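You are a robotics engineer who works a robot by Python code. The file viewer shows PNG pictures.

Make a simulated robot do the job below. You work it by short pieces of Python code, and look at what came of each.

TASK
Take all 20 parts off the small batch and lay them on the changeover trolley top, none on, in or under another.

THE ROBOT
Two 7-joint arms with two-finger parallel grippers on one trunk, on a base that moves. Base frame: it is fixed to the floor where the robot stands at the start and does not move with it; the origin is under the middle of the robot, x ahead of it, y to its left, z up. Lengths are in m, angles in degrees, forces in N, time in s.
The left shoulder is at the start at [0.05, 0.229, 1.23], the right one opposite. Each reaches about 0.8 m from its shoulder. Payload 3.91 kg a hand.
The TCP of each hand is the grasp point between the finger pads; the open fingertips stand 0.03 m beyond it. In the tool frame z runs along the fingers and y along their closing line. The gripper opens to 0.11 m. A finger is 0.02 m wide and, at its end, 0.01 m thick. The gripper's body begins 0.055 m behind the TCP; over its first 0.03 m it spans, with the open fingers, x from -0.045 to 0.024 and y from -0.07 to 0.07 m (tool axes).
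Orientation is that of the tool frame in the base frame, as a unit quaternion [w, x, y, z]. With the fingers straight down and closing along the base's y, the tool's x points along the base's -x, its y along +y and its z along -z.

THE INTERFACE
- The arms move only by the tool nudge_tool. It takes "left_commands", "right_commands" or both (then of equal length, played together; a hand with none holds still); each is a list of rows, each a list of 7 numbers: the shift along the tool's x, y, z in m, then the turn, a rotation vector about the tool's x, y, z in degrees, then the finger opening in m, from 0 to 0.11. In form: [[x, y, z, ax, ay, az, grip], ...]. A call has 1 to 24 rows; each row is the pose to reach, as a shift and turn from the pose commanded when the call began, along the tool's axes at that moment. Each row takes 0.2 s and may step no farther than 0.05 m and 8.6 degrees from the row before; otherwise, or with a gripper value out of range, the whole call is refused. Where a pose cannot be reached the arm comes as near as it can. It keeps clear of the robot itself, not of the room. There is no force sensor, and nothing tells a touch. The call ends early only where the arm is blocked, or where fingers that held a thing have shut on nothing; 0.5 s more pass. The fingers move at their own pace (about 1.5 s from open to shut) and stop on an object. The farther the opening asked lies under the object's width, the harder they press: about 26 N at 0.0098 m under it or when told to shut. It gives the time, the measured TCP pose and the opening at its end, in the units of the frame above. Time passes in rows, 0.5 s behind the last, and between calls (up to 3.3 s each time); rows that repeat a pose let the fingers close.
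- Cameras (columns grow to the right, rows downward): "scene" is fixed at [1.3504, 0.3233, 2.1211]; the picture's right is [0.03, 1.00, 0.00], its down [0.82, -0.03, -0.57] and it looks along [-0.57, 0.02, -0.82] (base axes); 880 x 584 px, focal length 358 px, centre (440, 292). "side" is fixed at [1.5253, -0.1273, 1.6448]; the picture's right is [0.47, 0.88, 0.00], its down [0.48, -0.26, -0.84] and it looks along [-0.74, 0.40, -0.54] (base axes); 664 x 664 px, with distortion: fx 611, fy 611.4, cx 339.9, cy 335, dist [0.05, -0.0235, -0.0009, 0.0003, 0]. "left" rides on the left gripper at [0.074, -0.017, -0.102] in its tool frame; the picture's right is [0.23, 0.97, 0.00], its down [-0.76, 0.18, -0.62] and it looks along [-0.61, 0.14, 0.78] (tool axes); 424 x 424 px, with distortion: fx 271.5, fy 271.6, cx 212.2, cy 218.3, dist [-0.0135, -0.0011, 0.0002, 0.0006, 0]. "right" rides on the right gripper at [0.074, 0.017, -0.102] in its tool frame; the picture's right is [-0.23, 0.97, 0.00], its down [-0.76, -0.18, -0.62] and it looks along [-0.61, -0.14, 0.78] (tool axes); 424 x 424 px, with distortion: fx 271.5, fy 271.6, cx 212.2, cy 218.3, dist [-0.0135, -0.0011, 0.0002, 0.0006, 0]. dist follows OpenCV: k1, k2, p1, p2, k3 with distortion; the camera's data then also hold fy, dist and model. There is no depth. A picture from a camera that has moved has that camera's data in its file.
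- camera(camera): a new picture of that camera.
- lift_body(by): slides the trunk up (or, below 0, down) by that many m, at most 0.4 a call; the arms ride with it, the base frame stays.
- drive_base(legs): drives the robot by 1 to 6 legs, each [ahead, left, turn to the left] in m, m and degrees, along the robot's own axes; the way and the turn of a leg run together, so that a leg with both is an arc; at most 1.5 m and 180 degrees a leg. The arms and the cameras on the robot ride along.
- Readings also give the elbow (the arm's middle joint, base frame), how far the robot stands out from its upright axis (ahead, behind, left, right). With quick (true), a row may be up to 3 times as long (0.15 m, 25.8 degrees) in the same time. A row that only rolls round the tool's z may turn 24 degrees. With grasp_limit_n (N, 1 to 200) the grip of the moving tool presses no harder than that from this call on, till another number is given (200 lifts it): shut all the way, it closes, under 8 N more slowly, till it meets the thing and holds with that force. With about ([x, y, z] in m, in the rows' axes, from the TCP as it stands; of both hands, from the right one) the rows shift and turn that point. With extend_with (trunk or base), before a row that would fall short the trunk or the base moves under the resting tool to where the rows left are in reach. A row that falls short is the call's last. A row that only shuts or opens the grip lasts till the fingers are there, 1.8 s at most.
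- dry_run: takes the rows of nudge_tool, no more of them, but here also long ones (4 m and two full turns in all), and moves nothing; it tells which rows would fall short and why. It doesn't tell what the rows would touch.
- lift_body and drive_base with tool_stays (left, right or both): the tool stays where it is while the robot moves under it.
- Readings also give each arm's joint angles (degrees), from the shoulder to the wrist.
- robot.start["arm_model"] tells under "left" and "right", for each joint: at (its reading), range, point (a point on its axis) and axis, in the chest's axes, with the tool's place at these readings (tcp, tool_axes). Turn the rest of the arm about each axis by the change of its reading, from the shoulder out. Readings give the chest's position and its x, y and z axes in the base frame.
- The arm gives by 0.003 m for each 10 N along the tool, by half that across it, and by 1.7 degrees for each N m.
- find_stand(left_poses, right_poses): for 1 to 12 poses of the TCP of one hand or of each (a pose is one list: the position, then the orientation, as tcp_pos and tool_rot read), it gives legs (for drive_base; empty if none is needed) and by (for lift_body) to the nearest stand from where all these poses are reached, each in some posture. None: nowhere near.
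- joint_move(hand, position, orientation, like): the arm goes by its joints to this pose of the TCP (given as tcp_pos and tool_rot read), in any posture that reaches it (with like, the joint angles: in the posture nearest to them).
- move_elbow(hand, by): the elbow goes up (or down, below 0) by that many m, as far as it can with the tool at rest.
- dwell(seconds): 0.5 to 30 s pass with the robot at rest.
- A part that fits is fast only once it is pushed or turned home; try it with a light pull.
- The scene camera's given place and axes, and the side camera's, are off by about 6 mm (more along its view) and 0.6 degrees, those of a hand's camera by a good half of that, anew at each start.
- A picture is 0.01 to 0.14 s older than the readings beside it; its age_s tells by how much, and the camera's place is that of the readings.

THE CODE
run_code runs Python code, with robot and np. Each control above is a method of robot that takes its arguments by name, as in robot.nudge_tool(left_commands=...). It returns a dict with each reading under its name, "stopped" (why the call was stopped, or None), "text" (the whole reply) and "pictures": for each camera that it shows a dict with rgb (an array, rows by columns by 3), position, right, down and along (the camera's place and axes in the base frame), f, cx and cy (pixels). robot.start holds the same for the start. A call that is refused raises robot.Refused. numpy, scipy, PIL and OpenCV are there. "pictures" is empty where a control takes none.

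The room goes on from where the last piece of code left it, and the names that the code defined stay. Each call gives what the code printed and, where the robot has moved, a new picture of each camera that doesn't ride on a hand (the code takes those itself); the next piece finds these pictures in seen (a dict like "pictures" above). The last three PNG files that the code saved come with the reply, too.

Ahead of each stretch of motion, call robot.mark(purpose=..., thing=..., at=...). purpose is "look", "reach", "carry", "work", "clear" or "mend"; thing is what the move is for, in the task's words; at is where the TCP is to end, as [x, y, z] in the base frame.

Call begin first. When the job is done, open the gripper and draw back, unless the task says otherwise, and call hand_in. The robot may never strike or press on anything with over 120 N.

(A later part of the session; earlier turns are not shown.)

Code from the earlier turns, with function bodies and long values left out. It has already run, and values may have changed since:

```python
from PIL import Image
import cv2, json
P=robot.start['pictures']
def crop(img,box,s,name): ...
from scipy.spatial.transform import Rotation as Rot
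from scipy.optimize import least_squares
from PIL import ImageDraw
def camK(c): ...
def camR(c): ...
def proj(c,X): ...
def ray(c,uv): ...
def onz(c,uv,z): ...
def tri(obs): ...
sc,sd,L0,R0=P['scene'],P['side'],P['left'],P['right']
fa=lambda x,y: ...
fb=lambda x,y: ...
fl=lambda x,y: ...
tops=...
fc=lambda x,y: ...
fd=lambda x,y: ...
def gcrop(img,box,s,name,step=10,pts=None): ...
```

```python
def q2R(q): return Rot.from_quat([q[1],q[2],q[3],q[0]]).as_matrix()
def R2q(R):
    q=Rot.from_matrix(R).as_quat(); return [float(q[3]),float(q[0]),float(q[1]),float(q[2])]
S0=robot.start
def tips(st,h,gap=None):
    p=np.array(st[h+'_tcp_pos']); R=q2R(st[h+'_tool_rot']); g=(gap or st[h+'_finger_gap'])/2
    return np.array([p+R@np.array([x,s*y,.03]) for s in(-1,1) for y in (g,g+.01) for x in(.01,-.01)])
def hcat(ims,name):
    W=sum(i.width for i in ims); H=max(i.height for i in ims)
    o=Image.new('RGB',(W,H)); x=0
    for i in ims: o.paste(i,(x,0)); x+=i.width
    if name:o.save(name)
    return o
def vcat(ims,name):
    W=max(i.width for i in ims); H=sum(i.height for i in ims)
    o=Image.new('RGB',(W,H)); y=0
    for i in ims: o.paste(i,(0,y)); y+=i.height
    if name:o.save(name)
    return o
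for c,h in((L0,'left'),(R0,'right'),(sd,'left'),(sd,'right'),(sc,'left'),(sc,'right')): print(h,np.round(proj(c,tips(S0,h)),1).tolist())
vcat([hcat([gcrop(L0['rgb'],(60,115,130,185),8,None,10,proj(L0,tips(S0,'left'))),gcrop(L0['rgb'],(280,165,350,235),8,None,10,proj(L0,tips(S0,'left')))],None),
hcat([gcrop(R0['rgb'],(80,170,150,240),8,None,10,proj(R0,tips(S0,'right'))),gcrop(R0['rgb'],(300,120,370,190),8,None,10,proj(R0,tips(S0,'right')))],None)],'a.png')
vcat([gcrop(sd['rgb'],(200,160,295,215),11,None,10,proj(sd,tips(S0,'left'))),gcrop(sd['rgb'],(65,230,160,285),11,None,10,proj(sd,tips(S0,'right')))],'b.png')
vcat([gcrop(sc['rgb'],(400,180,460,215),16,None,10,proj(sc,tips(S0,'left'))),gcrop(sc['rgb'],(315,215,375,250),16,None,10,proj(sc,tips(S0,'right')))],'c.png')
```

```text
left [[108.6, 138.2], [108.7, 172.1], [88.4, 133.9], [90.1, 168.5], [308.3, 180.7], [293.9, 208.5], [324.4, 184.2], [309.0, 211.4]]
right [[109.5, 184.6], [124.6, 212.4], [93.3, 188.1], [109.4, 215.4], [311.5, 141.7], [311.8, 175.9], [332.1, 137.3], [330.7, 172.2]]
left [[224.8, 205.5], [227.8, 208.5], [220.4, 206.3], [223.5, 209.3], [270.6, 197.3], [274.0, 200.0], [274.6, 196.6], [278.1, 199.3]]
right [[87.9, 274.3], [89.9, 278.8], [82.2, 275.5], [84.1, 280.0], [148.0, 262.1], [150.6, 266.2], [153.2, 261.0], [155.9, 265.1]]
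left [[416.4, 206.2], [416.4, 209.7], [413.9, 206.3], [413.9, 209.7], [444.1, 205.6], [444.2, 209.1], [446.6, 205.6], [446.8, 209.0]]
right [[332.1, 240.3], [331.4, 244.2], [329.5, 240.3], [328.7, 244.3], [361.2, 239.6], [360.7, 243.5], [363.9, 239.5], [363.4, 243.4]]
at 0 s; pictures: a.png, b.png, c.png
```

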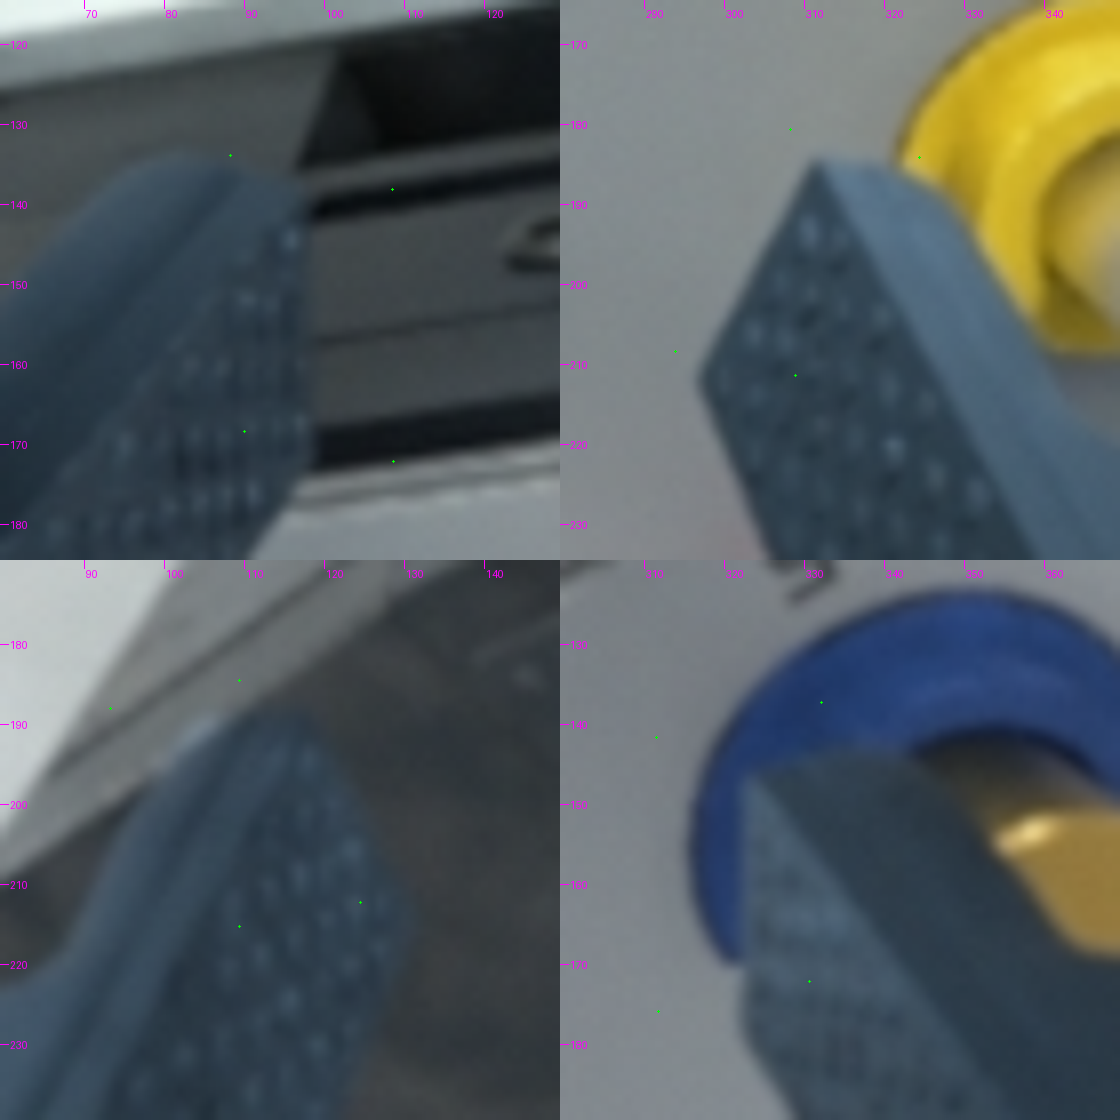

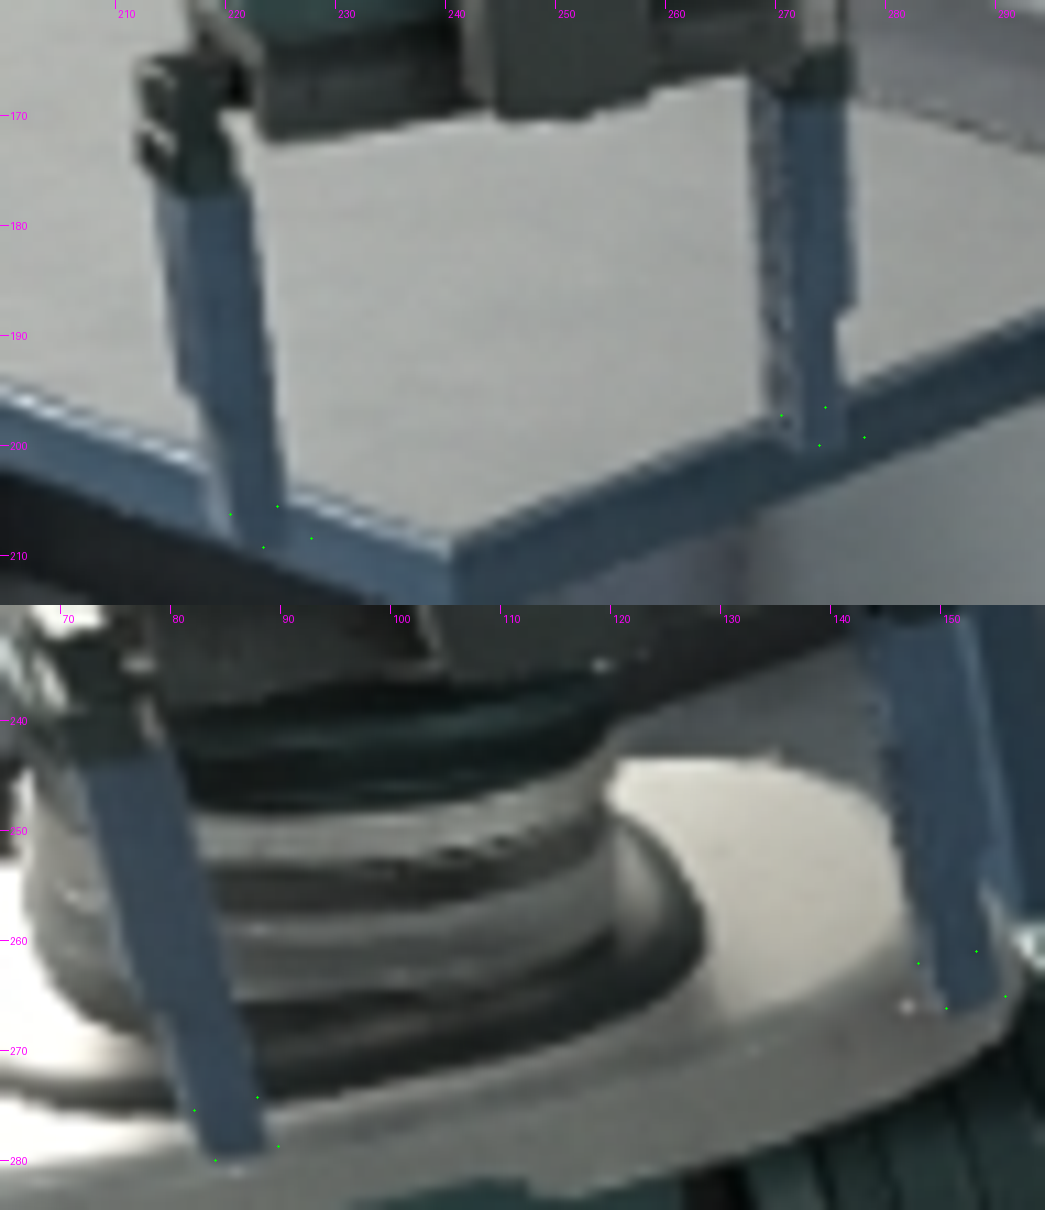

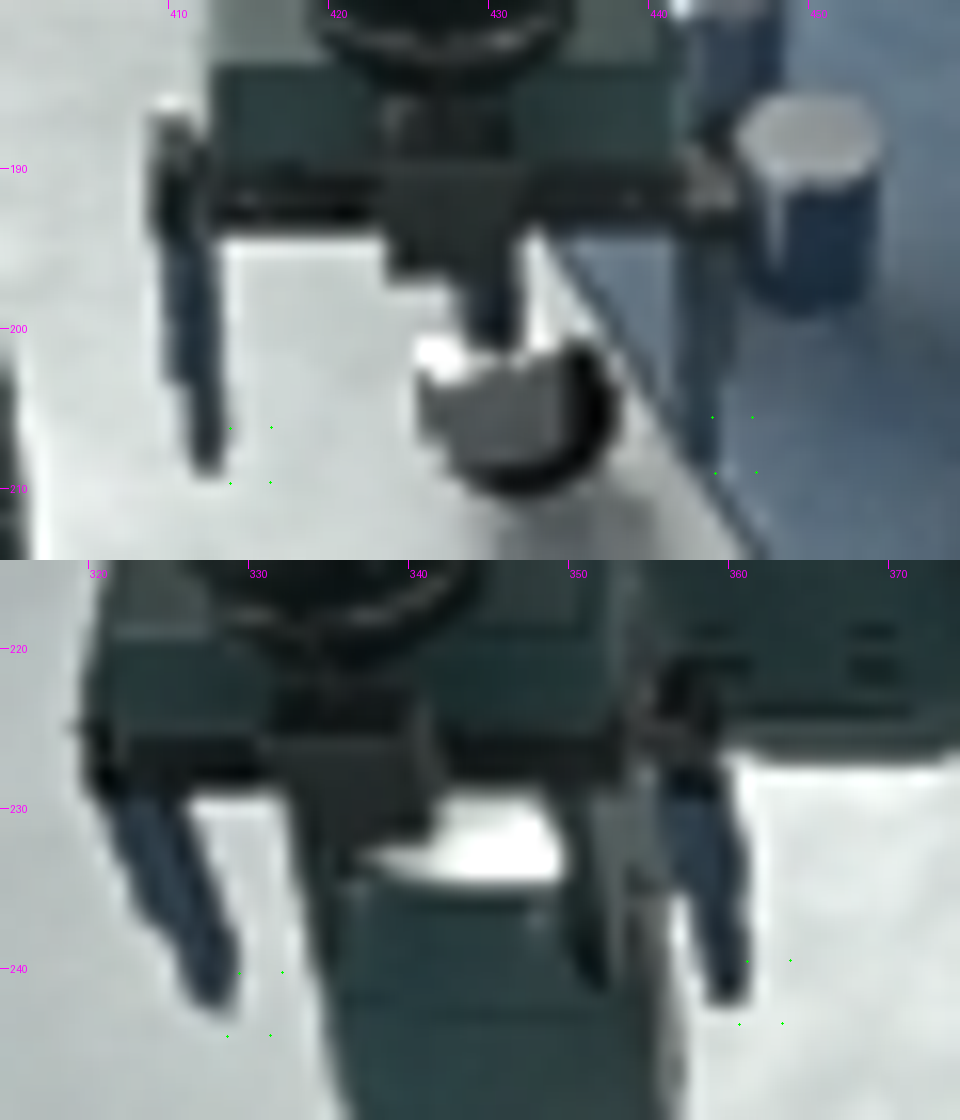

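```python
CN=['scene','side','left','right']
CAL={k:np.zeros(6) for k in CN}
def corr(c,name,cal=None):
    d=(cal or CAL)[name]; R=camR(c)
    R2=Rot.from_rotvec(d[3:]).as_matrix()@R
    o=dict(c); o['position']=np.array(c['position'])+R.T@d[:3]; o['right'],o['down'],o['along']=R2
    return o
V={'scene':sc,'side':sd,'left':L0,'right':R0}
pts={
't1_5':{'scene':(384.2,280.8),'side':(214.8,334.2),'right':(367,162.5)},
't1_4':{'scene':fa(353,239),'side':(266.2,306),'left':(146.5,228.3)},
't1_3':{'scene':fa(484,195),'side':fb(567,288),'left':(251.5,215.8)},
't1_2':{'scene':fa(607,154),'side':fb(724,203),'left':(364,203)},
't1_1':{'scene':fa(725,115),'side':fb(861,128)},
't2_5':{'scene':fa(189,392),'side':(230.5,362.3)},
't2_4':{'scene':fa(336,340),'side':(286.5,329)},
't2_3':{'scene':fa(475,291),'side':fb(659,364)},
't2_2':{'scene':fa(609,245),'side':fb(823,266),'left':(310,283.5)},
't2_1':{'scene':fa(735,199),'side':fb(966,181),'left':(409,273.5)},
'bolt':{'scene':(347,297.5),'side':(146.8,391.8),'right':(226.3,189.3)},
'corner':{'scene':(339.8,297),'side':(127,398.3),'right':(199.3,184.3)},
'n1':{'scene':(353,302.8),'side':(165,393.3),'right':(249,204.7)},
'n2':{'scene':(361,325),'side':(207,410.3),'right':(289.5,264.5)},
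}
tipobs=[('left','left',-1,1,(97.3,138)),('left','left',-1,-1,(99,171.5)),('left','left',1,1,(311.5,184.3)),('left','left',1,-1,(296.5,211.8)),
('right','right',-1,1,(117,188)),('right','right',-1,-1,(131.7,215)),('right','right',1,1,(322.5,146)),('right','right',1,-1,(322,178.5)),
('side','left',-1,-1,(225.8,209.3)),('side','left',1,-1,(272.4,200.9)),('side','right',-1,-1,(88.8,279.2)),('side','right',1,-1,(150.6,266.4)),
('scene','left',-1,-1,(413.4,209.2)),('scene','left',1,-1,(442,208.5)),('scene','right',-1,-1,(328.8,242.8)),('scene','right',1,-1,(358.8,242.3))]
names=list(pts)
def unpack(x):
    cal={k:x[6*i:6*i+6] for i,k in enumerate(CN)}
    return cal,x[24:27],x[27:].reshape(-1,3)
def res(x):
    cal,f,X=unpack(x); C={k:corr(V[k],k,cal) for k in CN}; r=[]
    for n,Xi in zip(names,X):
        for k,uv in pts[n].items(): r+=list((proj(C[k],Xi)[0]-uv)/0.5)
    for k,h,sy,sx,uv in tipobs:
        Xi=np.array(S0[h+'_tcp_pos'])+q2R(S0[h+'_tool_rot'])@np.array([sx*f[0],sy*f[1],f[2]])
        r+=list((proj(C[k],Xi)[0]-uv)/0.7)
    for k in CN:
        s=1 if k in('scene','side') else .6
        r+=list(cal[k][:3]/(.005*s))+list(cal[k][3:]/np.radians(.5*s))
    r+=list((f-[.01,.056,.03])/[.001,.002,.001])
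    return np.array(r)
x0=np.r_[np.zeros(24),.01,.056,.03,np.concatenate([tri([(V[k],uv) for k,uv in pts[n].items()])[0] for n in names])]
s=least_squares(res,x0,loss='soft_l1',x_scale=.01)
cal,f,X=unpack(s.x); print(f,np.sqrt(np.mean(s.fun**2)))
for k in CN: print(k,cal[k][:3]*1000,np.degrees(cal[k][3:]))
for n,Xi in zip(names,X): print(n,Xi,{k:np.round(proj(corr(V[k],k,cal),Xi)[0]-uv,1).tolist() for k,uv in pts[n].items()})
CAL={k:v.copy() for k,v in cal.items()}
T=X[:10]; c=T.mean(0); n=np.linalg.svd(T-c)[2][2]; n*=np.sign(n[2]); print(n,np.degrees(np.arccos(n[2])),(T-c)@n)
d=(T[4]-T[0]+T[9]-T[5])/8; print(d,np.linalg.norm(d),np.degrees(np.arctan2(-d[0],d[1])))
for h,c_ in(('left',L0),('right',R0)):
    R=q2R(S0[h+'_tool_rot']); print(R.T@(c_['position']-np.array(S0[h+'_tcp_pos'])),camR(c_)@R)
```

```text
[0.0096 0.0556 0.0296] 0.5657041503702304
scene [ 2.2817  0.6543 -3.0528] [ 0.0553 -0.3452  0.253 ]
side [-1.8277  1.2405 -4.5202] [-0.0594 -0.1899 -0.236 ]
left [ 1.6311 -1.9237  7.6961] [-0.0033 -0.0067  0.2302]
right [-4.6384 -1.4009 -0.0844] [-0.0616  0.039   0.1507]
t1_5 [0.5061 0.1435 0.9838] {'scene': [0.9, -0.4], 'side': [1.7, -0.4], 'right': [-0.6, 0.0]}
t1_4 [0.4546 0.2727 0.9855] {'scene': [0.1, -0.1], 'side': [0.1, 0.0], 'left': [-0.1, -0.0]}
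t1_3 [0.4003 0.407  0.9853] {'scene': [-0.1, -0.0], 'side': [-0.1, 0.1], 'left': [0.1, 0.0]}
t1_2 [0.3468 0.5408 0.9852] {'scene': [0.1, -0.1], 'side': [-0.0, 0.0], 'left': [-0.0, 0.0]}
t1_1 [0.2946 0.6727 0.9856] {'scene': [-0.1, -0.1], 'side': [0.1, 0.0]}
t2_5 [0.648  0.1239 1.0092] {'scene': [-0.0, -0.0], 'side': [0.0, 0.0]}
t2_4 [0.5941 0.2581 1.0092] {'scene': [0.0, 0.0], 'side': [-0.0, -0.0]}
t2_3 [0.5417 0.3916 1.0103] {'scene': [0.1, 0.1], 'side': [-0.1, -0.0]}
t2_2 [0.4866 0.5262 1.0091] {'scene': [0.0, -0.2], 'side': [0.1, 0.0], 'left': [-0.1, -0.0]}
t2_1 [0.4324 0.6593 1.0084] {'scene': [-0.0, 0.2], 'side': [-0.1, -0.0], 'left': [0.0, 0.0]}
bolt [ 0.544  -0.0139  0.9231] {'scene': [0.1, 0.2], 'side': [-0.0, -0.1], 'right': [-0.0, -0.0]}
corner [ 0.5332 -0.0501  0.9135] {'scene': [-0.9, 0.0], 'side': [-0.1, -0.0], 'right': [0.3, -0.1]}
n1 [0.5732 0.0136 0.929 ] {'scene': [-0.1, 0.1], 'side': [-0.1, -0.0], 'right': [0.1, -0.0]}
n2 [0.6875 0.0601 0.9523] {'scene': [-0.0, -0.1], 'side': [-0.2, 0.1], 'right': [0.2, 0.0]}
[-0.1773 -0.0717  0.9815] 11.026907567174103 [-0.0011  0.0005  0.0003  0.      0.0002  0.0001  0.      0.0008 -0.0002 -0.0008]
[-0.0534  0.1331  0.0001] 0.14339982289743022 21.862487006752552
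[ 0.0743 -0.0158 -0.1032] [[ 0.2271  0.9739 -0.0001]
 [-0.7626  0.1778 -0.6219]
 [-0.6057  0.1413  0.7831]]
[ 0.0743  0.019  -0.0999] [[-0.2275  0.9738  0.0004]
 [-0.7618 -0.1777 -0.623 ]
 [-0.6066 -0.142   0.7822]]
at 0 s; pictures: none, as the robot has not moved
```

```python
C={k:corr(V[k],k) for k in CN}
yaw=np.radians(21.9); tilt=np.radians(11.0)
U=np.array([np.cos(yaw),np.sin(yaw),0]); Vv=np.array([-np.sin(yaw),np.cos(yaw),0]); Z=np.array([0,0,1.])
N=Z*np.cos(tilt)-U*np.sin(tilt); Us=U*np.cos(tilt)+Z*np.sin(tilt)
uvz=lambda p:np.array([p@U,p@Vv,p[2]])
W=lambda u,v,z:u*U+v*Vv+z*Z
TOP={n[1:]:X[i] for i,n in enumerate(names[:10])}
for n_,Xi in zip(names,X): print(n_,uvz(Xi),np.round([Xi@Us,Xi@N],4))
COL={'1_5':'b','1_4':'r','1_3':'b','1_2':'y','1_1':'r','2_5':'r','2_4':'y','2_3':'y','2_2':'r','2_1':'b'}
DIA={'r':.042,'b':.036,'y':.030}
def circ(c,r,n=40,a=None,b=None):
    a=Us if a is None else a; b=Vv if b is None else b
    t=np.linspace(0,2*np.pi,n,endpoint=False); return c+r*(np.outer(np.cos(t),a)+np.outer(np.sin(t),b))
def model(H=.058,hc=.022,Rf=.035,Rc=.027):
    return np.vstack([np.vstack([circ(p,DIA[COL[k]]/2),circ(p-N*(H-hc),Rc),circ(p-N*H,Rf)]) for k,p in TOP.items()])
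M=model()
gcrop(sd['rgb'],(195,295,325,410),9,'a.png',10,proj(C['side'],M))
gcrop(L0['rgb'],(120,150,424,300),4.5,'b.png',10,proj(C['left'],M))
for nm,a,b in(('near corner',fc(293,650),(240.5,209)),('back corner',fc(117,417),fd(75,685)),('card TL',fc(511,94),fd(588,70)),('card BR',fc(575,491),fd(918,563)),('foot',fc(553,563),fd(908,692)),('wall screw',fc(651,412),fd(1120,186)),('wall screw2',fc(540,848),fb(728,157))):
    p,e=tri([(C['scene'],a),(C['side'],b)]); print(nm,uvz(p),e)
```

```text
t1_5 [ 0.5231 -0.0556  0.9838] [0.7012 0.8659]
t1_4 [0.5235 0.0835 0.9855] [0.7019 0.8676]
t1_3 [0.5232 0.2283 0.9853] [0.7016 0.8674]
t1_2 [0.5235 0.3724 0.9852] [0.7019 0.8672]
t1_1 [0.5242 0.5143 0.9856] [0.7027 0.8674]
t2_5 [ 0.6474 -0.1268  1.0092] [0.8281 0.8671]
t2_4 [0.6475 0.0179 1.0092] [0.8282 0.8671]
t2_3 [0.6486 0.1613 1.0103] [0.8295 0.8679]
t2_2 [0.6478 0.3067 1.0091] [0.8284 0.867 ]
t2_1 [0.6471 0.4505 1.0084] [0.8276 0.8664]
bolt [ 0.4996 -0.2158  0.9231] [0.6665 0.8108]
corner [ 0.476  -0.2454  0.9135] [0.6416 0.8059]
n1 [ 0.5369 -0.2012  0.929 ] [0.7043 0.8094]
n2 [ 0.6603 -0.2007  0.9523] [0.8299 0.8089]
near corner [-0.1718  0.639   0.8634] [array([-0.2, -0.2]), array([0.5, 0.3])]
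back corner [-0.7514  0.648   0.8581] [array([1.4, 1.4]), array([-2.8, -1.8])]
card TL [-0.6295  1.147   1.2478] [array([-0.1, -0.2]), array([0.3, 0.2])]
card BR [-0.2063  1.0543  0.9586] [array([0.1, 0.1]), array([-0.1, -0.1])]
foot [-0.2077  1.0432  0.8601] [array([-0.2, -0.2]), array([0.3, 0.2])]
wall screw [0.168  0.8261 1.2986] [array([0., 0.]), array([-0., -0.])]
wall screw2 [0.1686 0.8236 0.75  ] [array([0. , 0.1]), array([-0.1, -0.1])]
at 0 s; pictures: a.png, b.png
```

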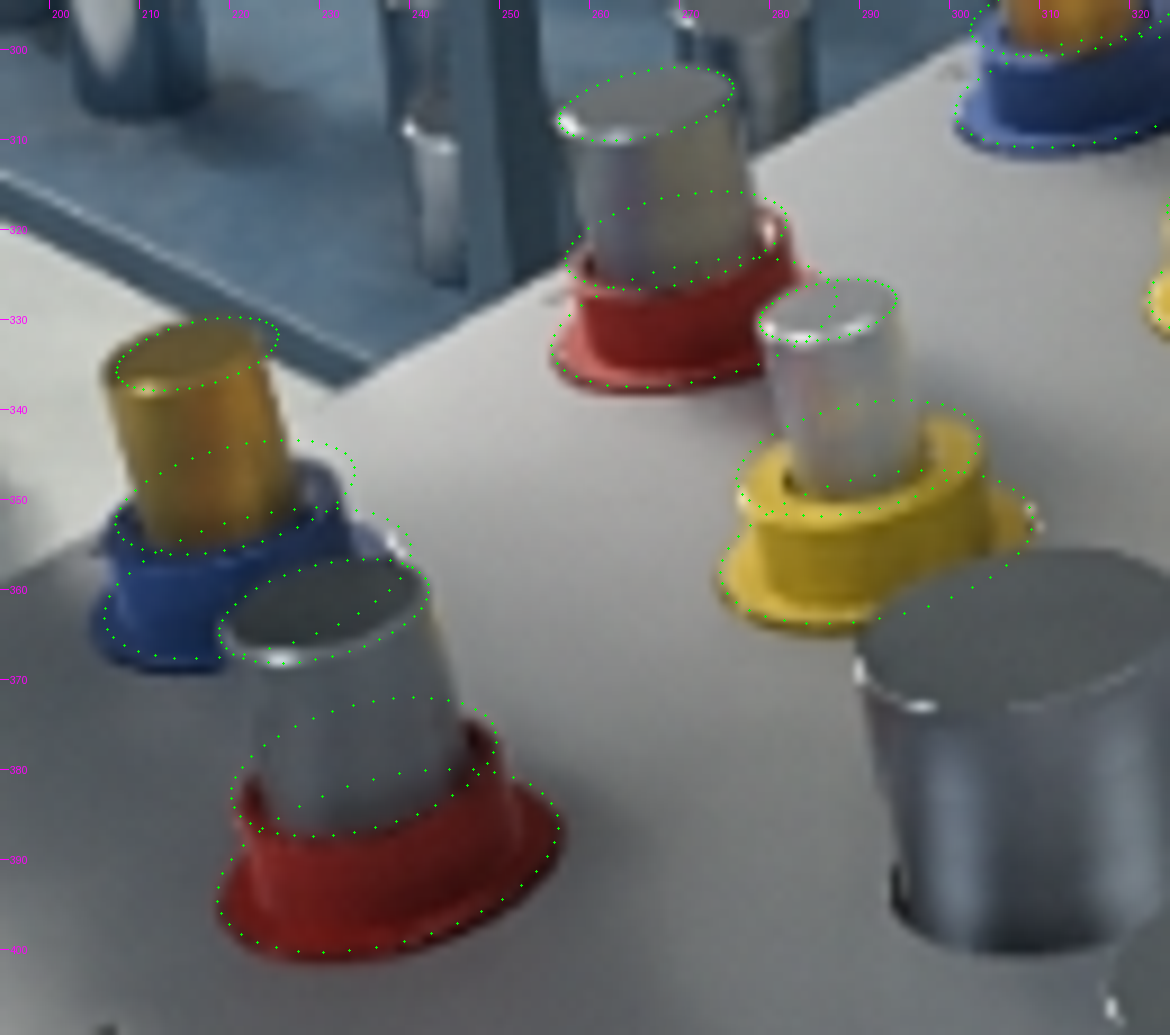

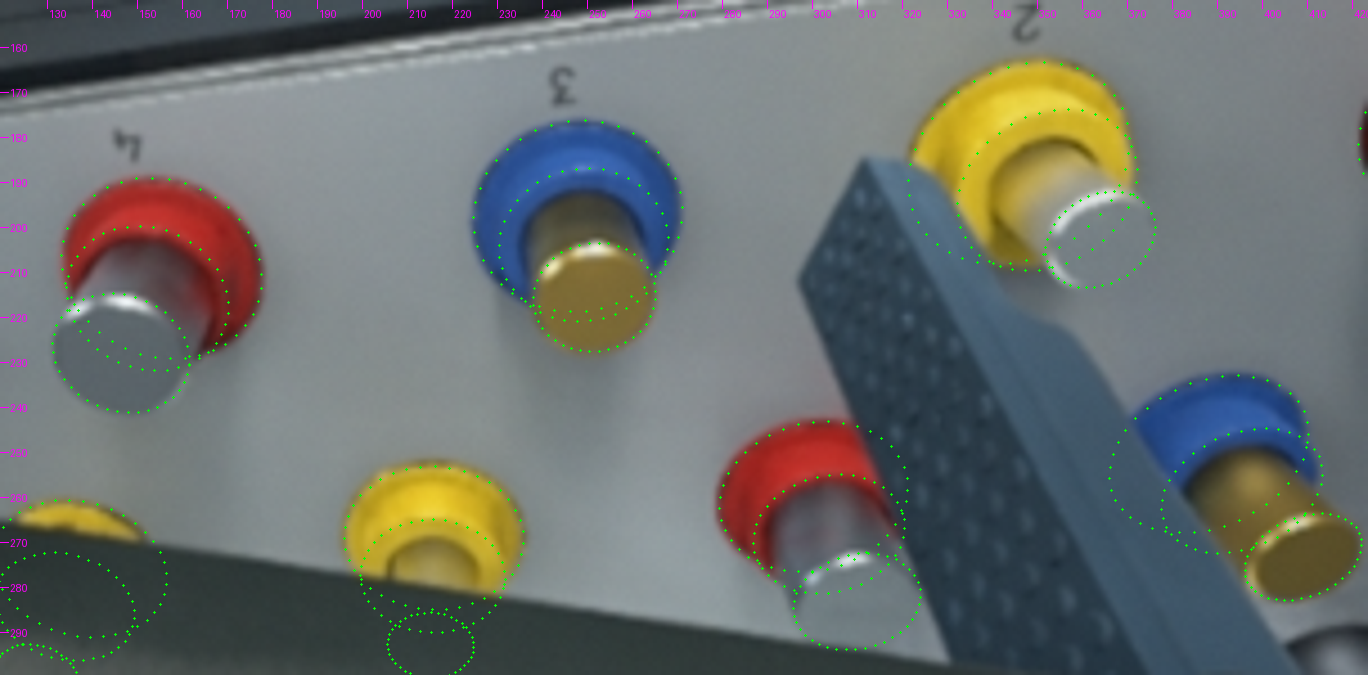

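```python
for z in(0,.05): print('door bottom',[uvz(onz(C['left'],fl(*p),z)) for p in((270,192),(567,140),(960,73))])
print('door top corner',uvz(tri([(C['left'],fl(128,303)),(C['right'],fl(527,250)),(C['side'],(138,468.5))])[0]),tri([(C['left'],fl(128,303)),(C['right'],fl(527,250)),(C['side'],(138,468.5))])[1])
print('trolley',[uvz(onz(C['scene'],p,.861)) for p in(fc(117,417),fc(293,650),fc(420,348),fc(578,570),fc(402,405),fc(553,563))])
print('trolley side',[uvz(onz(C['side'],p,.861)) for p in((240.5,209),fd(1032,668),fd(85,688),fd(908,692),fd(1000,656))])
print('wheel',uvz(onz(C['scene'],(461,250),.04)),uvz(onz(C['scene'],(432,205),.04)))
v=ray(C['side'],(342,150)); o=C['side']['position']; print('wall edge',uvz(o+v*(.825-o@Vv)/(v@Vv)))
print('foot',onz(C['scene'],(365,287),.03),onz(C['scene'],(341,285),.05),onz(C['scene'],(405,272),.1),onz(C['side'],(97,500),.02))
print('thigh',onz(C['scene'],(333,230),.7),onz(C['scene'],(404,230),.7))
AM=S0['arm_model']
def fk(h,q,allp=False):
    m=AM[h]; R=np.eye(3); t=np.zeros(3); Ps=[]; Ax=[]
    for i in range(7):
        p=np.array(m['point'][i]); a=np.array(m['axis'][i]); a=a/np.linalg.norm(a)
        Ps.append(R@p+t); Ax.append(R@a)
        Ri=Rot.from_rotvec(a*np.radians(q[i]-m['at'][i])).as_matrix()
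        t=t+R@(p-Ri@p); R=R@Ri
    tcp=R@np.array(m['tcp'])+t; Rt=R@np.array(m['tool_axes']).T
    return (tcp,Rt,np.array(Ps),np.array(Ax)) if allp else (tcp,Rt)
print(fk('left',S0['left_joint angles']))
print(robot.dry_run(left_commands=[[-.2,0,.06,0,0,0,.11],[-.2,0,.2,0,-11,0,.11],[-.3,-.2,.18,0,-11,0,.11],[-.3,-.3,.24,0,0,0,.11]])['text'])
print(robot.dry_run(right_commands=[[-.1,-.1,.04,0,0,0,.11],[-.16,-.3,.16,0,-11,0,.11],[-.16,0,.22,0,0,0,.11]]))
```

```text
door bottom [array([ 0.4684, -0.2689,  0.    ]), array([0.4686, 0.2385, 0.    ]), array([0.4661, 0.8507, 0.    ])]
door bottom [array([ 0.4616, -0.25  ,  0.05  ]), array([0.4618, 0.2374, 0.05  ]), array([0.4594, 0.8255, 0.05  ])]
door top corner [ 0.4343 -0.2056  0.6668] [array([-14.,  -2.]), array([-2.4, -3.8]), array([14.7,  1.7])]
trolley [array([-0.7661,  0.6446,  0.861 ]), array([-0.1723,  0.6409,  0.861 ]), array([-0.7671,  1.1463,  0.861 ]), array([-0.1779,  1.0647,  0.861 ]), array([-0.6331,  1.0434,  0.861 ]), array([-0.2046,  1.0423,  0.861 ])]
trolley side [array([-0.1795,  0.6437,  0.861 ]), array([-0.1708,  1.1479,  0.861 ]), array([-0.7053,  0.6379,  0.861 ]), array([-0.2086,  1.0422,  0.861 ]), array([-0.2097,  1.1544,  0.861 ])]
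wheel [-0.2282  0.6956  0.04  ] [-0.782   0.6878  0.04  ]
wall edge [0.1254 0.825  1.0784]
foot [-0.1472 -0.1492  0.03  ] [-0.1548 -0.3167  0.05  ] [-0.2212  0.1402  0.1   ] [-0.1648 -0.1626  0.02  ]
thigh [-0.0552 -0.2054  0.7   ] [-0.0459  0.1827  0.7   ]
(array([ 0.2668,  0.3199, -0.056 ]), array([[-1.    ,  0.0004,  0.0003],
       [ 0.0004,  1.    ,  0.0002],
       [-0.0003,  0.0002, -1.    ]]))
left hand would fall short: row 3, 4 (row 3: joint 1, 2 at its end (1 is at the shoulder); short by 0.096 m and 0.0 degrees; another posture of the arm reaches the last pose; with extend_with the robot looks for a place from which the rows are in reach)
{'stopped': None, 'text': 'every row is in reach', 'every row is in reach': '', 'pictures': {}}
at 0 s; pictures: scene, side
```

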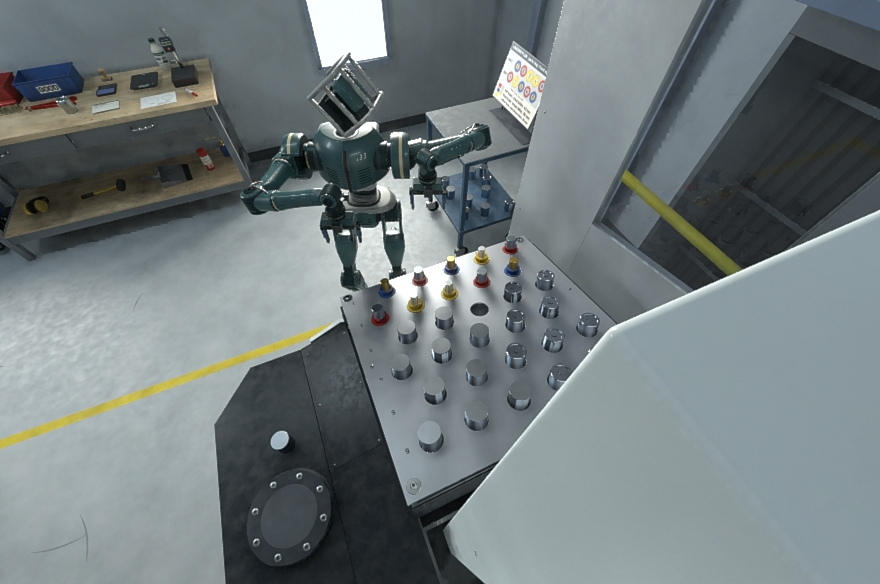

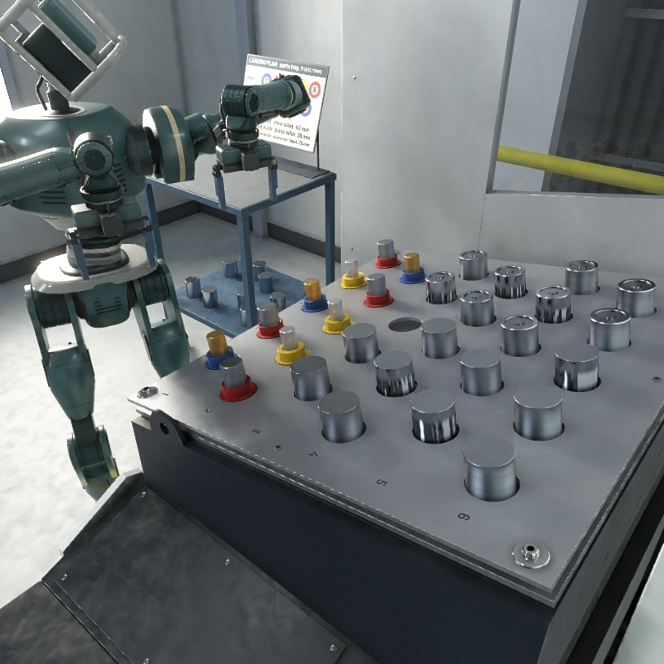

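```python
print('bench',uvz(onz(C['scene'],(218,102),.9)),uvz(onz(C['scene'],(250,192),0)),'rear wall',uvz(onz(C['scene'],(400,128),0)))
# grid of pockets
PIT=0.1436
def pocket(k):
    r,c=map(int,k.split('_'))
    s_=0.7019 if r==1 else 0.8284
    v_=(0.2277 if r==1 else 0.1620)+(3-c)*PIT
    return s_*Us+v_*Vv+0.8672*N
for k in TOP: print(k,np.round(1000*(TOP[k]-pocket(k))@np.array([Us,Vv,N]).T,1))
def R2(t): return np.array([[np.cos(t),-np.sin(t)],[np.sin(t),np.cos(t)]])
def Vm(t):
    if abs(t)<1e-6: return np.eye(2)
    return np.array([[np.sin(t),-(1-np.cos(t))],[1-np.cos(t),np.sin(t)]])/t
def leg(a,b):
    t=b[2]-a[2]; d=np.linalg.solve(Vm(t),R2(a[2]).T@(np.array(b[:2])-a[:2])); return np.r_[d,t]
def arc(a,l,n=14):
    return [np.r_[a[:2]+R2(a[2])@Vm(l[2]*s)@(l[:2]*s),a[2]+l[2]*s] for s in np.linspace(0,1,n)]
def boxd(p,b):
    dx=np.maximum(b[0]-p[:,0],p[:,0]-b[1]); dy=np.maximum(b[2]-p[:,1],p[:,1]-b[3])
    return np.hypot(np.maximum(dx,0),np.maximum(dy,0))+np.minimum(np.maximum(dx,dy),0)
WALL=(.12,3,.82,3); TROL=(-.80,-.165,.635,1.17); CARD=(-.65,-.19,1.04,1.17); MACH=(.40,3,-1,1)
def armpts(hl,hr):
    o=[]
    for s,hh in((1,hl),(-1,hr)):
        sh=np.array([.05,s*.229]); d=np.array(hh)-sh; L=np.linalg.norm(d)
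        e=sh+.31*R2(s*np.arccos(min(L/.611,1)))@d/L
        for t in(0,.5,1): o.append(np.r_[sh+(e-sh)*t,.075])
        for t in(.33,.66): o.append(np.r_[e+(hh-e)*t,.06])
        o.append(np.r_[hh,.09])
    return np.array(o)
BODY=np.array([[x,y] for x in np.linspace(-.3,.12,6) for y in np.linspace(-.22,.22,5)])
def clear(path,ap):
    w=t=m=9
    for p in path:
        q=ap[:,:2]@R2(p[2]).T+p[:2]; b=BODY@R2(p[2]).T+p[:2]
        w=min(w,(boxd(q,WALL)-ap[:,2]).min()); m=min(m,(boxd(q,CARD)-ap[:,2]).min()); t=min(t,boxd(b,TROL).min(),boxd(b,MACH).min())
    return np.array([w,t,m])
from scipy.optimize import minimize
def legcost(l): return np.hypot(np.linalg.norm(l[:2]),.4*l[2])
def plan(a,b,ap,need=np.array([.13,.12,.07])):
    a=np.array(a,float); b=np.array(b,float)
    need=np.minimum(need,np.minimum(clear([a],ap),clear([b],ap))-.005)
    l=leg(a,b); c=clear(arc(a,l,24),ap)
    if (c>=need).all(): return [l],c
    def f(m):
        l1,l2=leg(a,m),leg(m,b); c=clear(arc(a,l1)+arc(m,l2),ap)
        return legcost(l1)+legcost(l2)+20*np.maximum(need-c,0).sum()
    m0=(a+b)/2+[-.05,-.08,0]
    r=minimize(f,m0,method='Nelder-Mead',options=dict(xatol=2e-3,fatol=1e-3,initial_simplex=m0+np.vstack([np.zeros(3),np.diag([.06,.06,.15])])))
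    m=r.x; l1,l2=leg(a,m),leg(m,b)
    return [l1,l2],clear(arc(a,l1)+arc(m,l2),ap)
PAIRS=[('1_3','1_5',5),('1_4','2_5',22),('1_2','2_4',20),('1_1','2_2',32),('2_1','2_3',18)]
def stand(pl,pr,th,xb=.49):
    c=(np.array(pl[:2])+pr[:2])/2; t=np.radians(th); return np.r_[c-xb*np.array([np.cos(t),np.sin(t)]),t]
ap=armpts(np.array([.47,.14]),np.array([.47,-.14]))
for l_,r_,th in PAIRS:
    A=stand(uvz(pocket(l_)),uvz(pocket(r_)),th,.51)
    for B in([-.58,.41,np.pi/2],[-.35,.34,np.pi/2],[-.4,.2,np.pi/2]):
        ls,c=plan(A,B,ap); print(l_,r_,A,B[:2],[np.round([l[0],l[1],np.degrees(l[2])],2).tolist() for l in ls],c)
```

```text
bench [-1.3382 -0.576   0.9   ] [-1.6156 -0.7142  0.    ] rear wall [-2.0455  0.8572  0.    ]
1_5 [-0.7  3.9 -1.3]
1_4 [-0.  -0.6  0.4]
1_3 [-0.3  0.6  0.2]
1_2 [-0.   1.1 -0. ]
1_1 [ 0.8 -0.6  0.2]
2_5 [-0.3 -1.6 -0.1]
2_4 [-0.2 -0.5 -0.1]
2_3 [ 1.1 -0.7  0.7]
2_2 [ 0.   1.1 -0.2]
2_1 [-0.8  1.3 -0.8]
1_3 1_5 [0.0155 0.0397 0.0873] [-0.58, 0.41] [[-0.2, 0.32, 46.57], [0.09, 0.33, 38.43]] [0.1303 0.1    0.07  ]
1_3 1_5 [0.0155 0.0397 0.0873] [-0.35, 0.34] [[-0.12, 0.31, 59.1], [0.1, 0.12, 25.9]] [0.1051 0.175  0.14  ]
1_3 1_5 [0.0155 0.0397 0.0873] [-0.4, 0.2] [[-0.15, 0.17, 42.48], [-0.0, 0.23, 42.52]] [0.17   0.2458 0.2673]
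1_4 2_5 [ 0.1128 -0.2116  0.384 ] [-0.58, 0.41] [[-0.07, 0.47, 33.98], [0.2, 0.43, 34.02]] [0.1607 0.0936 0.07  ]
1_4 2_5 [ 0.1128 -0.2116  0.384 ] [-0.35, 0.34] [[-0.0, 0.4, 37.33], [0.19, 0.27, 30.67]] [0.1051 0.0936 0.14  ]
1_4 2_5 [ 0.1128 -0.2116  0.384 ] [-0.4, 0.2] [[0.06, 0.7, 68.0]] [0.1707 0.0936 0.2762]
1_2 2_4 [0.1064 0.0204 0.3491] [-0.58, 0.41] [[-0.19, 0.36, 34.99], [0.11, 0.38, 35.01]] [0.13   0.1043 0.07  ]
1_2 2_4 [0.1064 0.0204 0.3491] [-0.35, 0.34] [[-0.12, 0.37, 47.68], [0.12, 0.15, 22.32]] [0.1051 0.1056 0.14  ]
1_2 2_4 [0.1064 0.0204 0.3491] [-0.4, 0.2] [[-0.15, 0.23, 34.96], [0.01, 0.27, 35.04]] [0.1729 0.1056 0.2716]
1_1 2_2 [0.1531 0.14   0.5585] [-0.58, 0.41] [[-0.21, 0.16, 19.45], [0.12, 0.54, 38.55]] [0.0975 0.0285 0.07  ]
1_1 2_2 [0.1531 0.14   0.5585] [-0.35, 0.34] [[-0.23, 0.18, 28.16], [0.18, 0.28, 29.84]] [0.0975 0.0285 0.14  ]
1_1 2_2 [0.1531 0.14   0.5585] [-0.4, 0.2] [[-0.13, 0.1, 17.45], [-0.07, 0.4, 40.55]] [0.0975 0.0285 0.2516]
2_1 2_3 [0.1627 0.148  0.3142] [-0.58, 0.41] [[-0.32, 0.08, 20.94], [0.13, 0.55, 51.06]] [0.1165 0.0552 0.07  ]
2_1 2_3 [0.1627 0.148  0.3142] [-0.35, 0.34] [[-0.32, 0.11, 34.89], [0.21, 0.28, 37.11]] [0.1051 0.0552 0.14  ]
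2_1 2_3 [0.1627 0.148  0.3142] [-0.4, 0.2] [[-0.18, 0.03, 19.16], [-0.08, 0.41, 52.84]] [0.1165 0.0552 0.2525]
at 0 s; pictures: none, as the robot has not moved
```

```python
BODY=np.array([[x,y] for x in np.linspace(-.3,.09,6) for y in np.linspace(-.205,.205,5)]); MACH=(.42,3,-1,1)
ST=dict(S0); LOG=[]
def upd(r):
    global ST
    ST={k:v for k,v in r.items() if k!='pictures'}; LOG.append(ST)
    if r.get('stopped'): print('STOPPED:',r['stopped'])
    return r
def base():
    x,y,h=ST['robot x, y, heading']; c=ST['chest position']; p=np.array([(x+c[0])/2,(y+c[1])/2,0])
    return np.array([p@U,p@Vv,np.radians(h)-yaw])
def toolR(axis,az):
    # fingers along -axis; hand faces azimuth az (deg, from the tray's inward direction)
    f=np.cos(np.radians(az))*U+np.sin(np.radians(az))*Vv
    f=f-axis*(f@axis); f/=np.linalg.norm(f); z=-axis; x=-f
    return np.array([x,np.cross(z,x),z]).T
def drive(legs):
    t0=ST['time']
    r=upd(robot.drive_base(legs=[[float(l[0]),float(l[1]),float(np.degrees(l[2]))] for l in legs]))
    b=base(); print('drive %.1fs ->'%(ST['time']-t0),b[:2],round(np.degrees(b[2]),1)); return r
A=np.array([.025,.07,0.])
l=leg(base(),A); print(l)
robot.mark(purpose='reach',thing='brass billets of the small batch',at=pocket('1_3').tolist())
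r=drive([l]); print(r['text'])
```

```text
[0.0126 0.0741 0.3822]
drive 1.9s -> [0.0269 0.0695] -0.1
time: 1.9
left_tcp_pos: [0.125, 0.471, 1.1749]
left_tool_rot: [0.0, -0.192, 0.981, 0.0]
left_finger_gap: 0.11
left_joint angles: [9.4, 104.4, 16.8, 135.0, -61.1, 97.6, -132.1]
left_elbow: [-0.1489, 0.5847, 1.317]
right_tcp_pos: [0.3835, 0.23, 1.1481]
right_tool_rot: [0.0, -0.191, 0.982, 0.0]
right_finger_gap: 0.1099
right_joint angles: [96.2, 14.0, -77.9, 93.9, -82.9, 103.0, -98.6]
right_elbow: [0.4314, -0.0579, 1.2677]
trunk travel left (down, up): [-0.45, 0.053]
robot x, y, heading: [-0.0006, 0.075, 21.8]
stands out: [0.462, 0.295, 0.598, 0.343]
chest position: [-0.0014, 0.0741, 1.2296]
chest axes: [[0.9268, 0.3755, -0.0001], [-0.3755, 0.9268, -0.0002], [0.0, 0.0002, 1.0]]
at 2 s; pictures: scene, side
```

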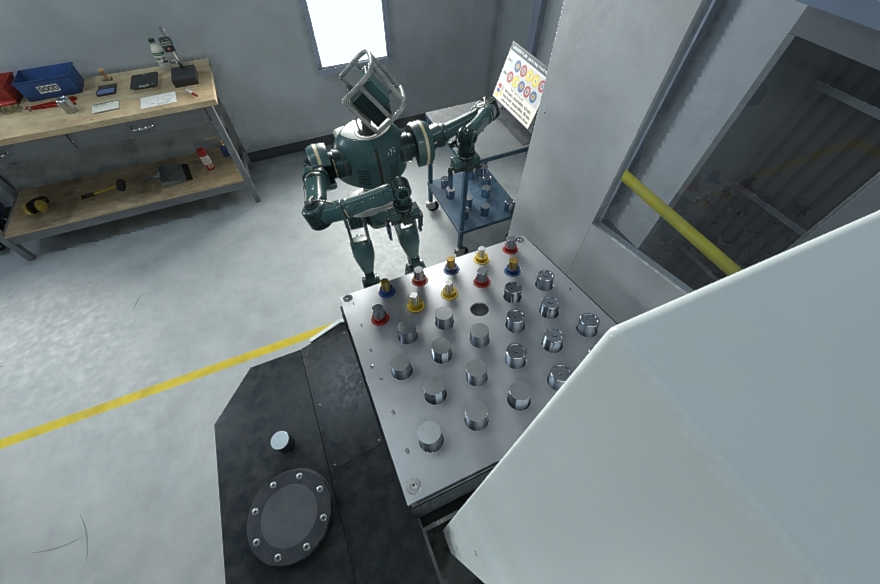

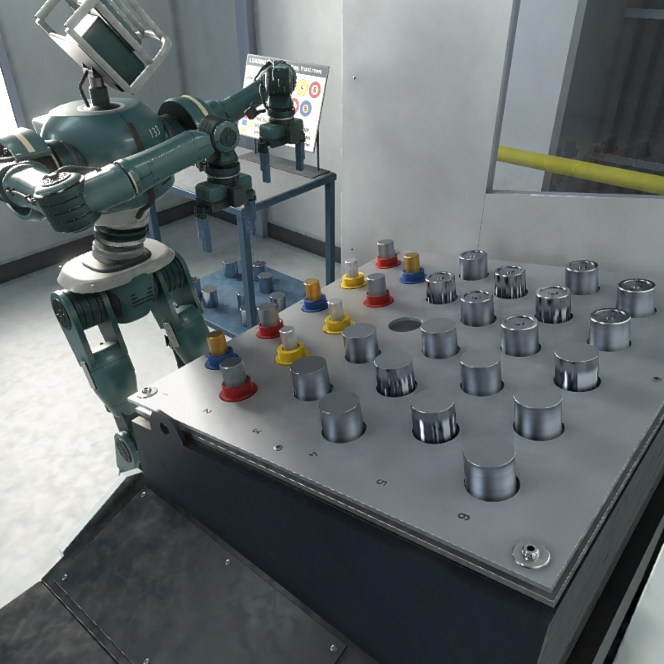

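```python
from scipy.spatial.transform import Slerp
VIEWS=[('left',L0,dict(S0)),('right',R0,dict(S0))]
def shot(n):
    r=robot.camera(camera=n); c=r['pictures'][n]; VIEWS.append((n,c,dict(ST))); return c
def pose(h): return np.array(ST[h+'_tcp_pos']),q2R(ST[h+'_tool_rot'])
def chest(st=None):
    st=st or ST; return np.array(st['chest position']),np.array(st['chest axes']).T
def fkw(h,st=None):
    st=st or ST; c,Rc=chest(st); p,R=fk(h,st[h+'_joint angles']); return c+Rc@p,Rc@R
def ik(h,p,R,q0,ez=0.):
    lo,hi=np.array(AM[h]['range']).T
    def f(q):
        t,Rt,Ps,_=fk(h,q,True)
        return np.r_[(t-p)*100,Rot.from_matrix(Rt.T@R).as_rotvec()*30,(Ps[3][2]-ez)*3]
    s=least_squares(f,np.clip(q0,lo+1,hi-1),bounds=(lo,hi)); return s.x,np.abs(s.fun[:6]).max()
def rows(h,seq):
    p0,R0_=pose(h)
    return [[*map(float,R0_.T@(p-p0)),*map(float,np.degrees(Rot.from_matrix(R0_.T@R).as_rotvec())),float(g)] for p,R,g in seq]
def slerp(Ra,Rb,t): return Ra@Rot.from_rotvec(Rot.from_matrix(Ra.T@Rb).as_rotvec()*t).as_matrix()
def run(seqs,dry=False,**kw):
    cm={h+'_commands':rows(h,s) for h,s in seqs.items()}
    d=robot.dry_run(**cm)['text']
    if dry: print(d); return
    if 'every row is in reach' not in d: raise RuntimeError(d)
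    t0=ST['time']; r=upd(robot.nudge_tool(**cm,**kw))
    for h,s in seqs.items():
        p,R=pose(h)
        print(' ',h,'err mm',np.round(1000*uvz(p-s[-1][0]),1),'deg %.1f'%np.degrees(Rot.from_matrix(R.T@s[-1][1]).magnitude()),'gap',ST[h+'_finger_gap'],ST[h+'_joint angles'],'%.1fs'%(ST['time']-t0))
    if r.get('stopped'): raise RuntimeError(r['text'])
    return r
def ease(n):
    t=np.arange(1,n+1)/n; return .4*t+.6*(t*t*(3-2*t))
def line(h,p,R,g,n):
    p0,R0_=pose(h); return [(p0+(p-p0)*t,slerp(R0_,R,t),g) for t in ease(n)]
TOP={k:pocket(k) for k in TOP}
L1,R1=shot('left'),shot('right')
M=model()
hcat([gcrop(L1['rgb'],(0,100,424,320),2,None,0,proj(corr(L1,'left'),M)),gcrop(R1['rgb'],(0,80,424,300),2,None,0,proj(corr(R1,'right'),M))],'a.png')
for h in('left','right'): print(pose(h)[0],fkw(h)[0])
c,Rc=chest()
for h,k,az in(('left','1_3',20),('right','1_5',-20)):
    for ez in(-.05,0,.03):
        q,e=ik(h,Rc.T@(pocket(k)+N*.075-c),Rc.T@toolR(N,az),[90,30,-80,70,-85,100,-120],ez); print(h,ez,np.round(q,1),round(e,3))
```

```text
[0.125  0.471  1.1749] [0.1258 0.4707 1.1735]
[0.3835 0.23   1.1481] [0.3846 0.2311 1.147 ]
left -0.05 [  77.1   39.1  -70.7  104.8 -106.9   98.   -98.4] 0.0
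left 0 [ 89.7  41.  -86.8 104.8 -99.3  88.1 -96. ] 0.0
left 0.03 [ 97.5  40.8 -96.6 104.8 -94.9  82.1 -95.3] 0.0
right -0.05 [  77.8   34.8  -71.7  103.6 -107.5   98.6  -95.1] 0.0
right 0 [ 89.7  36.6 -86.8 103.6 -99.6  88.7 -92.7] 0.0
right 0.03 [ 97.   36.5 -96.  103.6 -95.1  82.7 -91.9] 0.0
at 2 s; pictures: a.png
```

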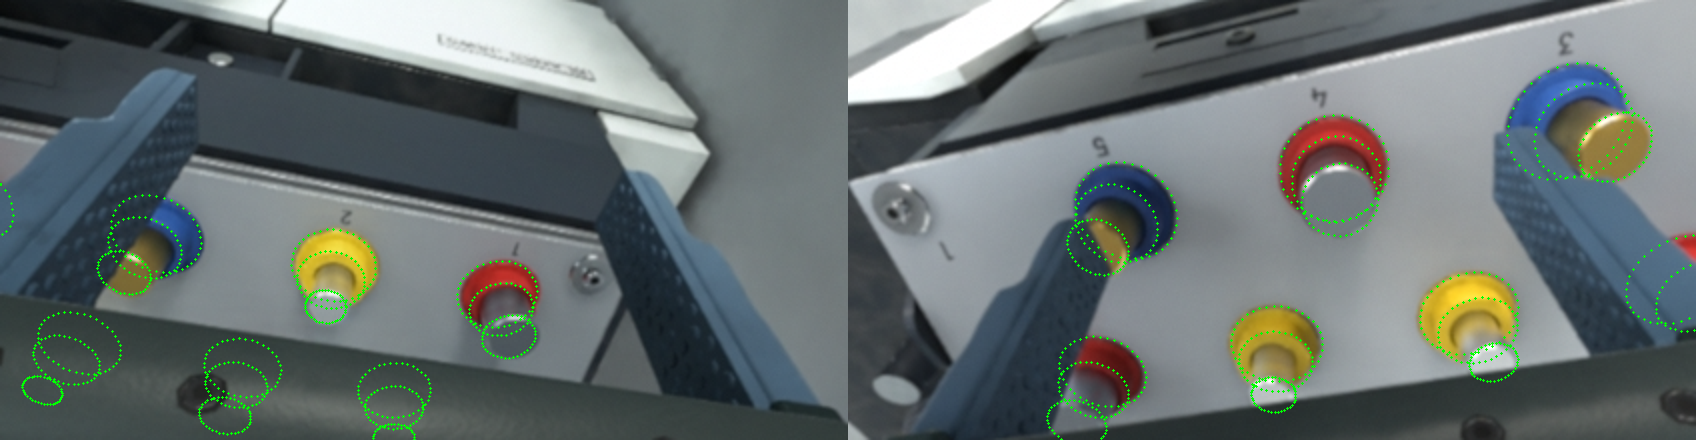

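```python
pr=pocket('1_5')+N*.085; pl=pocket('1_3')+N*.10
robot.mark(purpose='reach',thing='brass billet of the small batch',at=pocket('1_5').tolist())
run({'right':line('right',pr,toolR(N,-10),.066,6)})
q,e=ik('left',Rc.T@(pl-c),Rc.T@toolR(N,10),[90,30,-80,70,-85,100,-120],0.0)
robot.mark(purpose='reach',thing='brass billet of the small batch',at=pocket('1_3').tolist())
r=upd(robot.joint_move(hand='left',position=pl.tolist(),orientation=R2q(toolR(N,10)),like=q.tolist())); print(r['text'])
L2,R2_=shot('left'),shot('right')
gcrop(L2['rgb'],(0,40,424,280),3.2,'a.png',20,proj(corr(L2,'left'),M)); gcrop(R2_['rgb'],(0,40,424,280),3.2,'b.png',20,proj(corr(R2_,'right'),M))
for h in('left','right'): print(pose(h)[0],fkw(h)[0])
print(pl,pr)
```

```text
right err mm [ 1.1  1.1 -0.3] deg 0.2 gap 0.0662 [91.3, 36.3, -87.1, 103.3, -98.3, 89.2, -103.0] 1.7s
time: 7.0
left_tcp_pos: [0.3834, 0.3995, 1.0831]
left_tool_rot: [0.095, -0.274, 0.957, 0.008]
left_finger_gap: 0.11
left_joint angles: [88.9, 41.0, -81.3, 105.4, -98.4, 93.0, -106.6]
left_elbow: [0.1144, 0.572, 1.2276]
right_tcp_pos: [0.4946, 0.1352, 1.0677]
right_tool_rot: [0.092, -0.103, 0.99, 0.025]
right_finger_gap: 0.0662
right_joint angles: [91.4, 36.3, -87.1, 103.4, -98.2, 89.2, -102.8]
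right_elbow: [0.4369, -0.1796, 1.2347]
trunk travel left (down, up): [-0.45, 0.053]
robot x, y, heading: [-0.0006, 0.0752, 21.8]
stands out: [0.517, 0.295, 0.481, 0.456]
chest position: [-0.0014, 0.073, 1.2298]
chest axes: [[0.9267, 0.3758, -0.0001], [-0.3758, 0.9267, 0.0], [0.0001, 0.0001, 1.0]]
[0.3834 0.3995 1.0831] [0.3832 0.3991 1.0832]
[0.4946 0.1352 1.0677] [0.4938 0.135  1.0689]
[0.3831 0.3994 1.0834] [0.4929 0.134  1.0686]
at 7 s; pictures: scene, side, a.png, b.png
```

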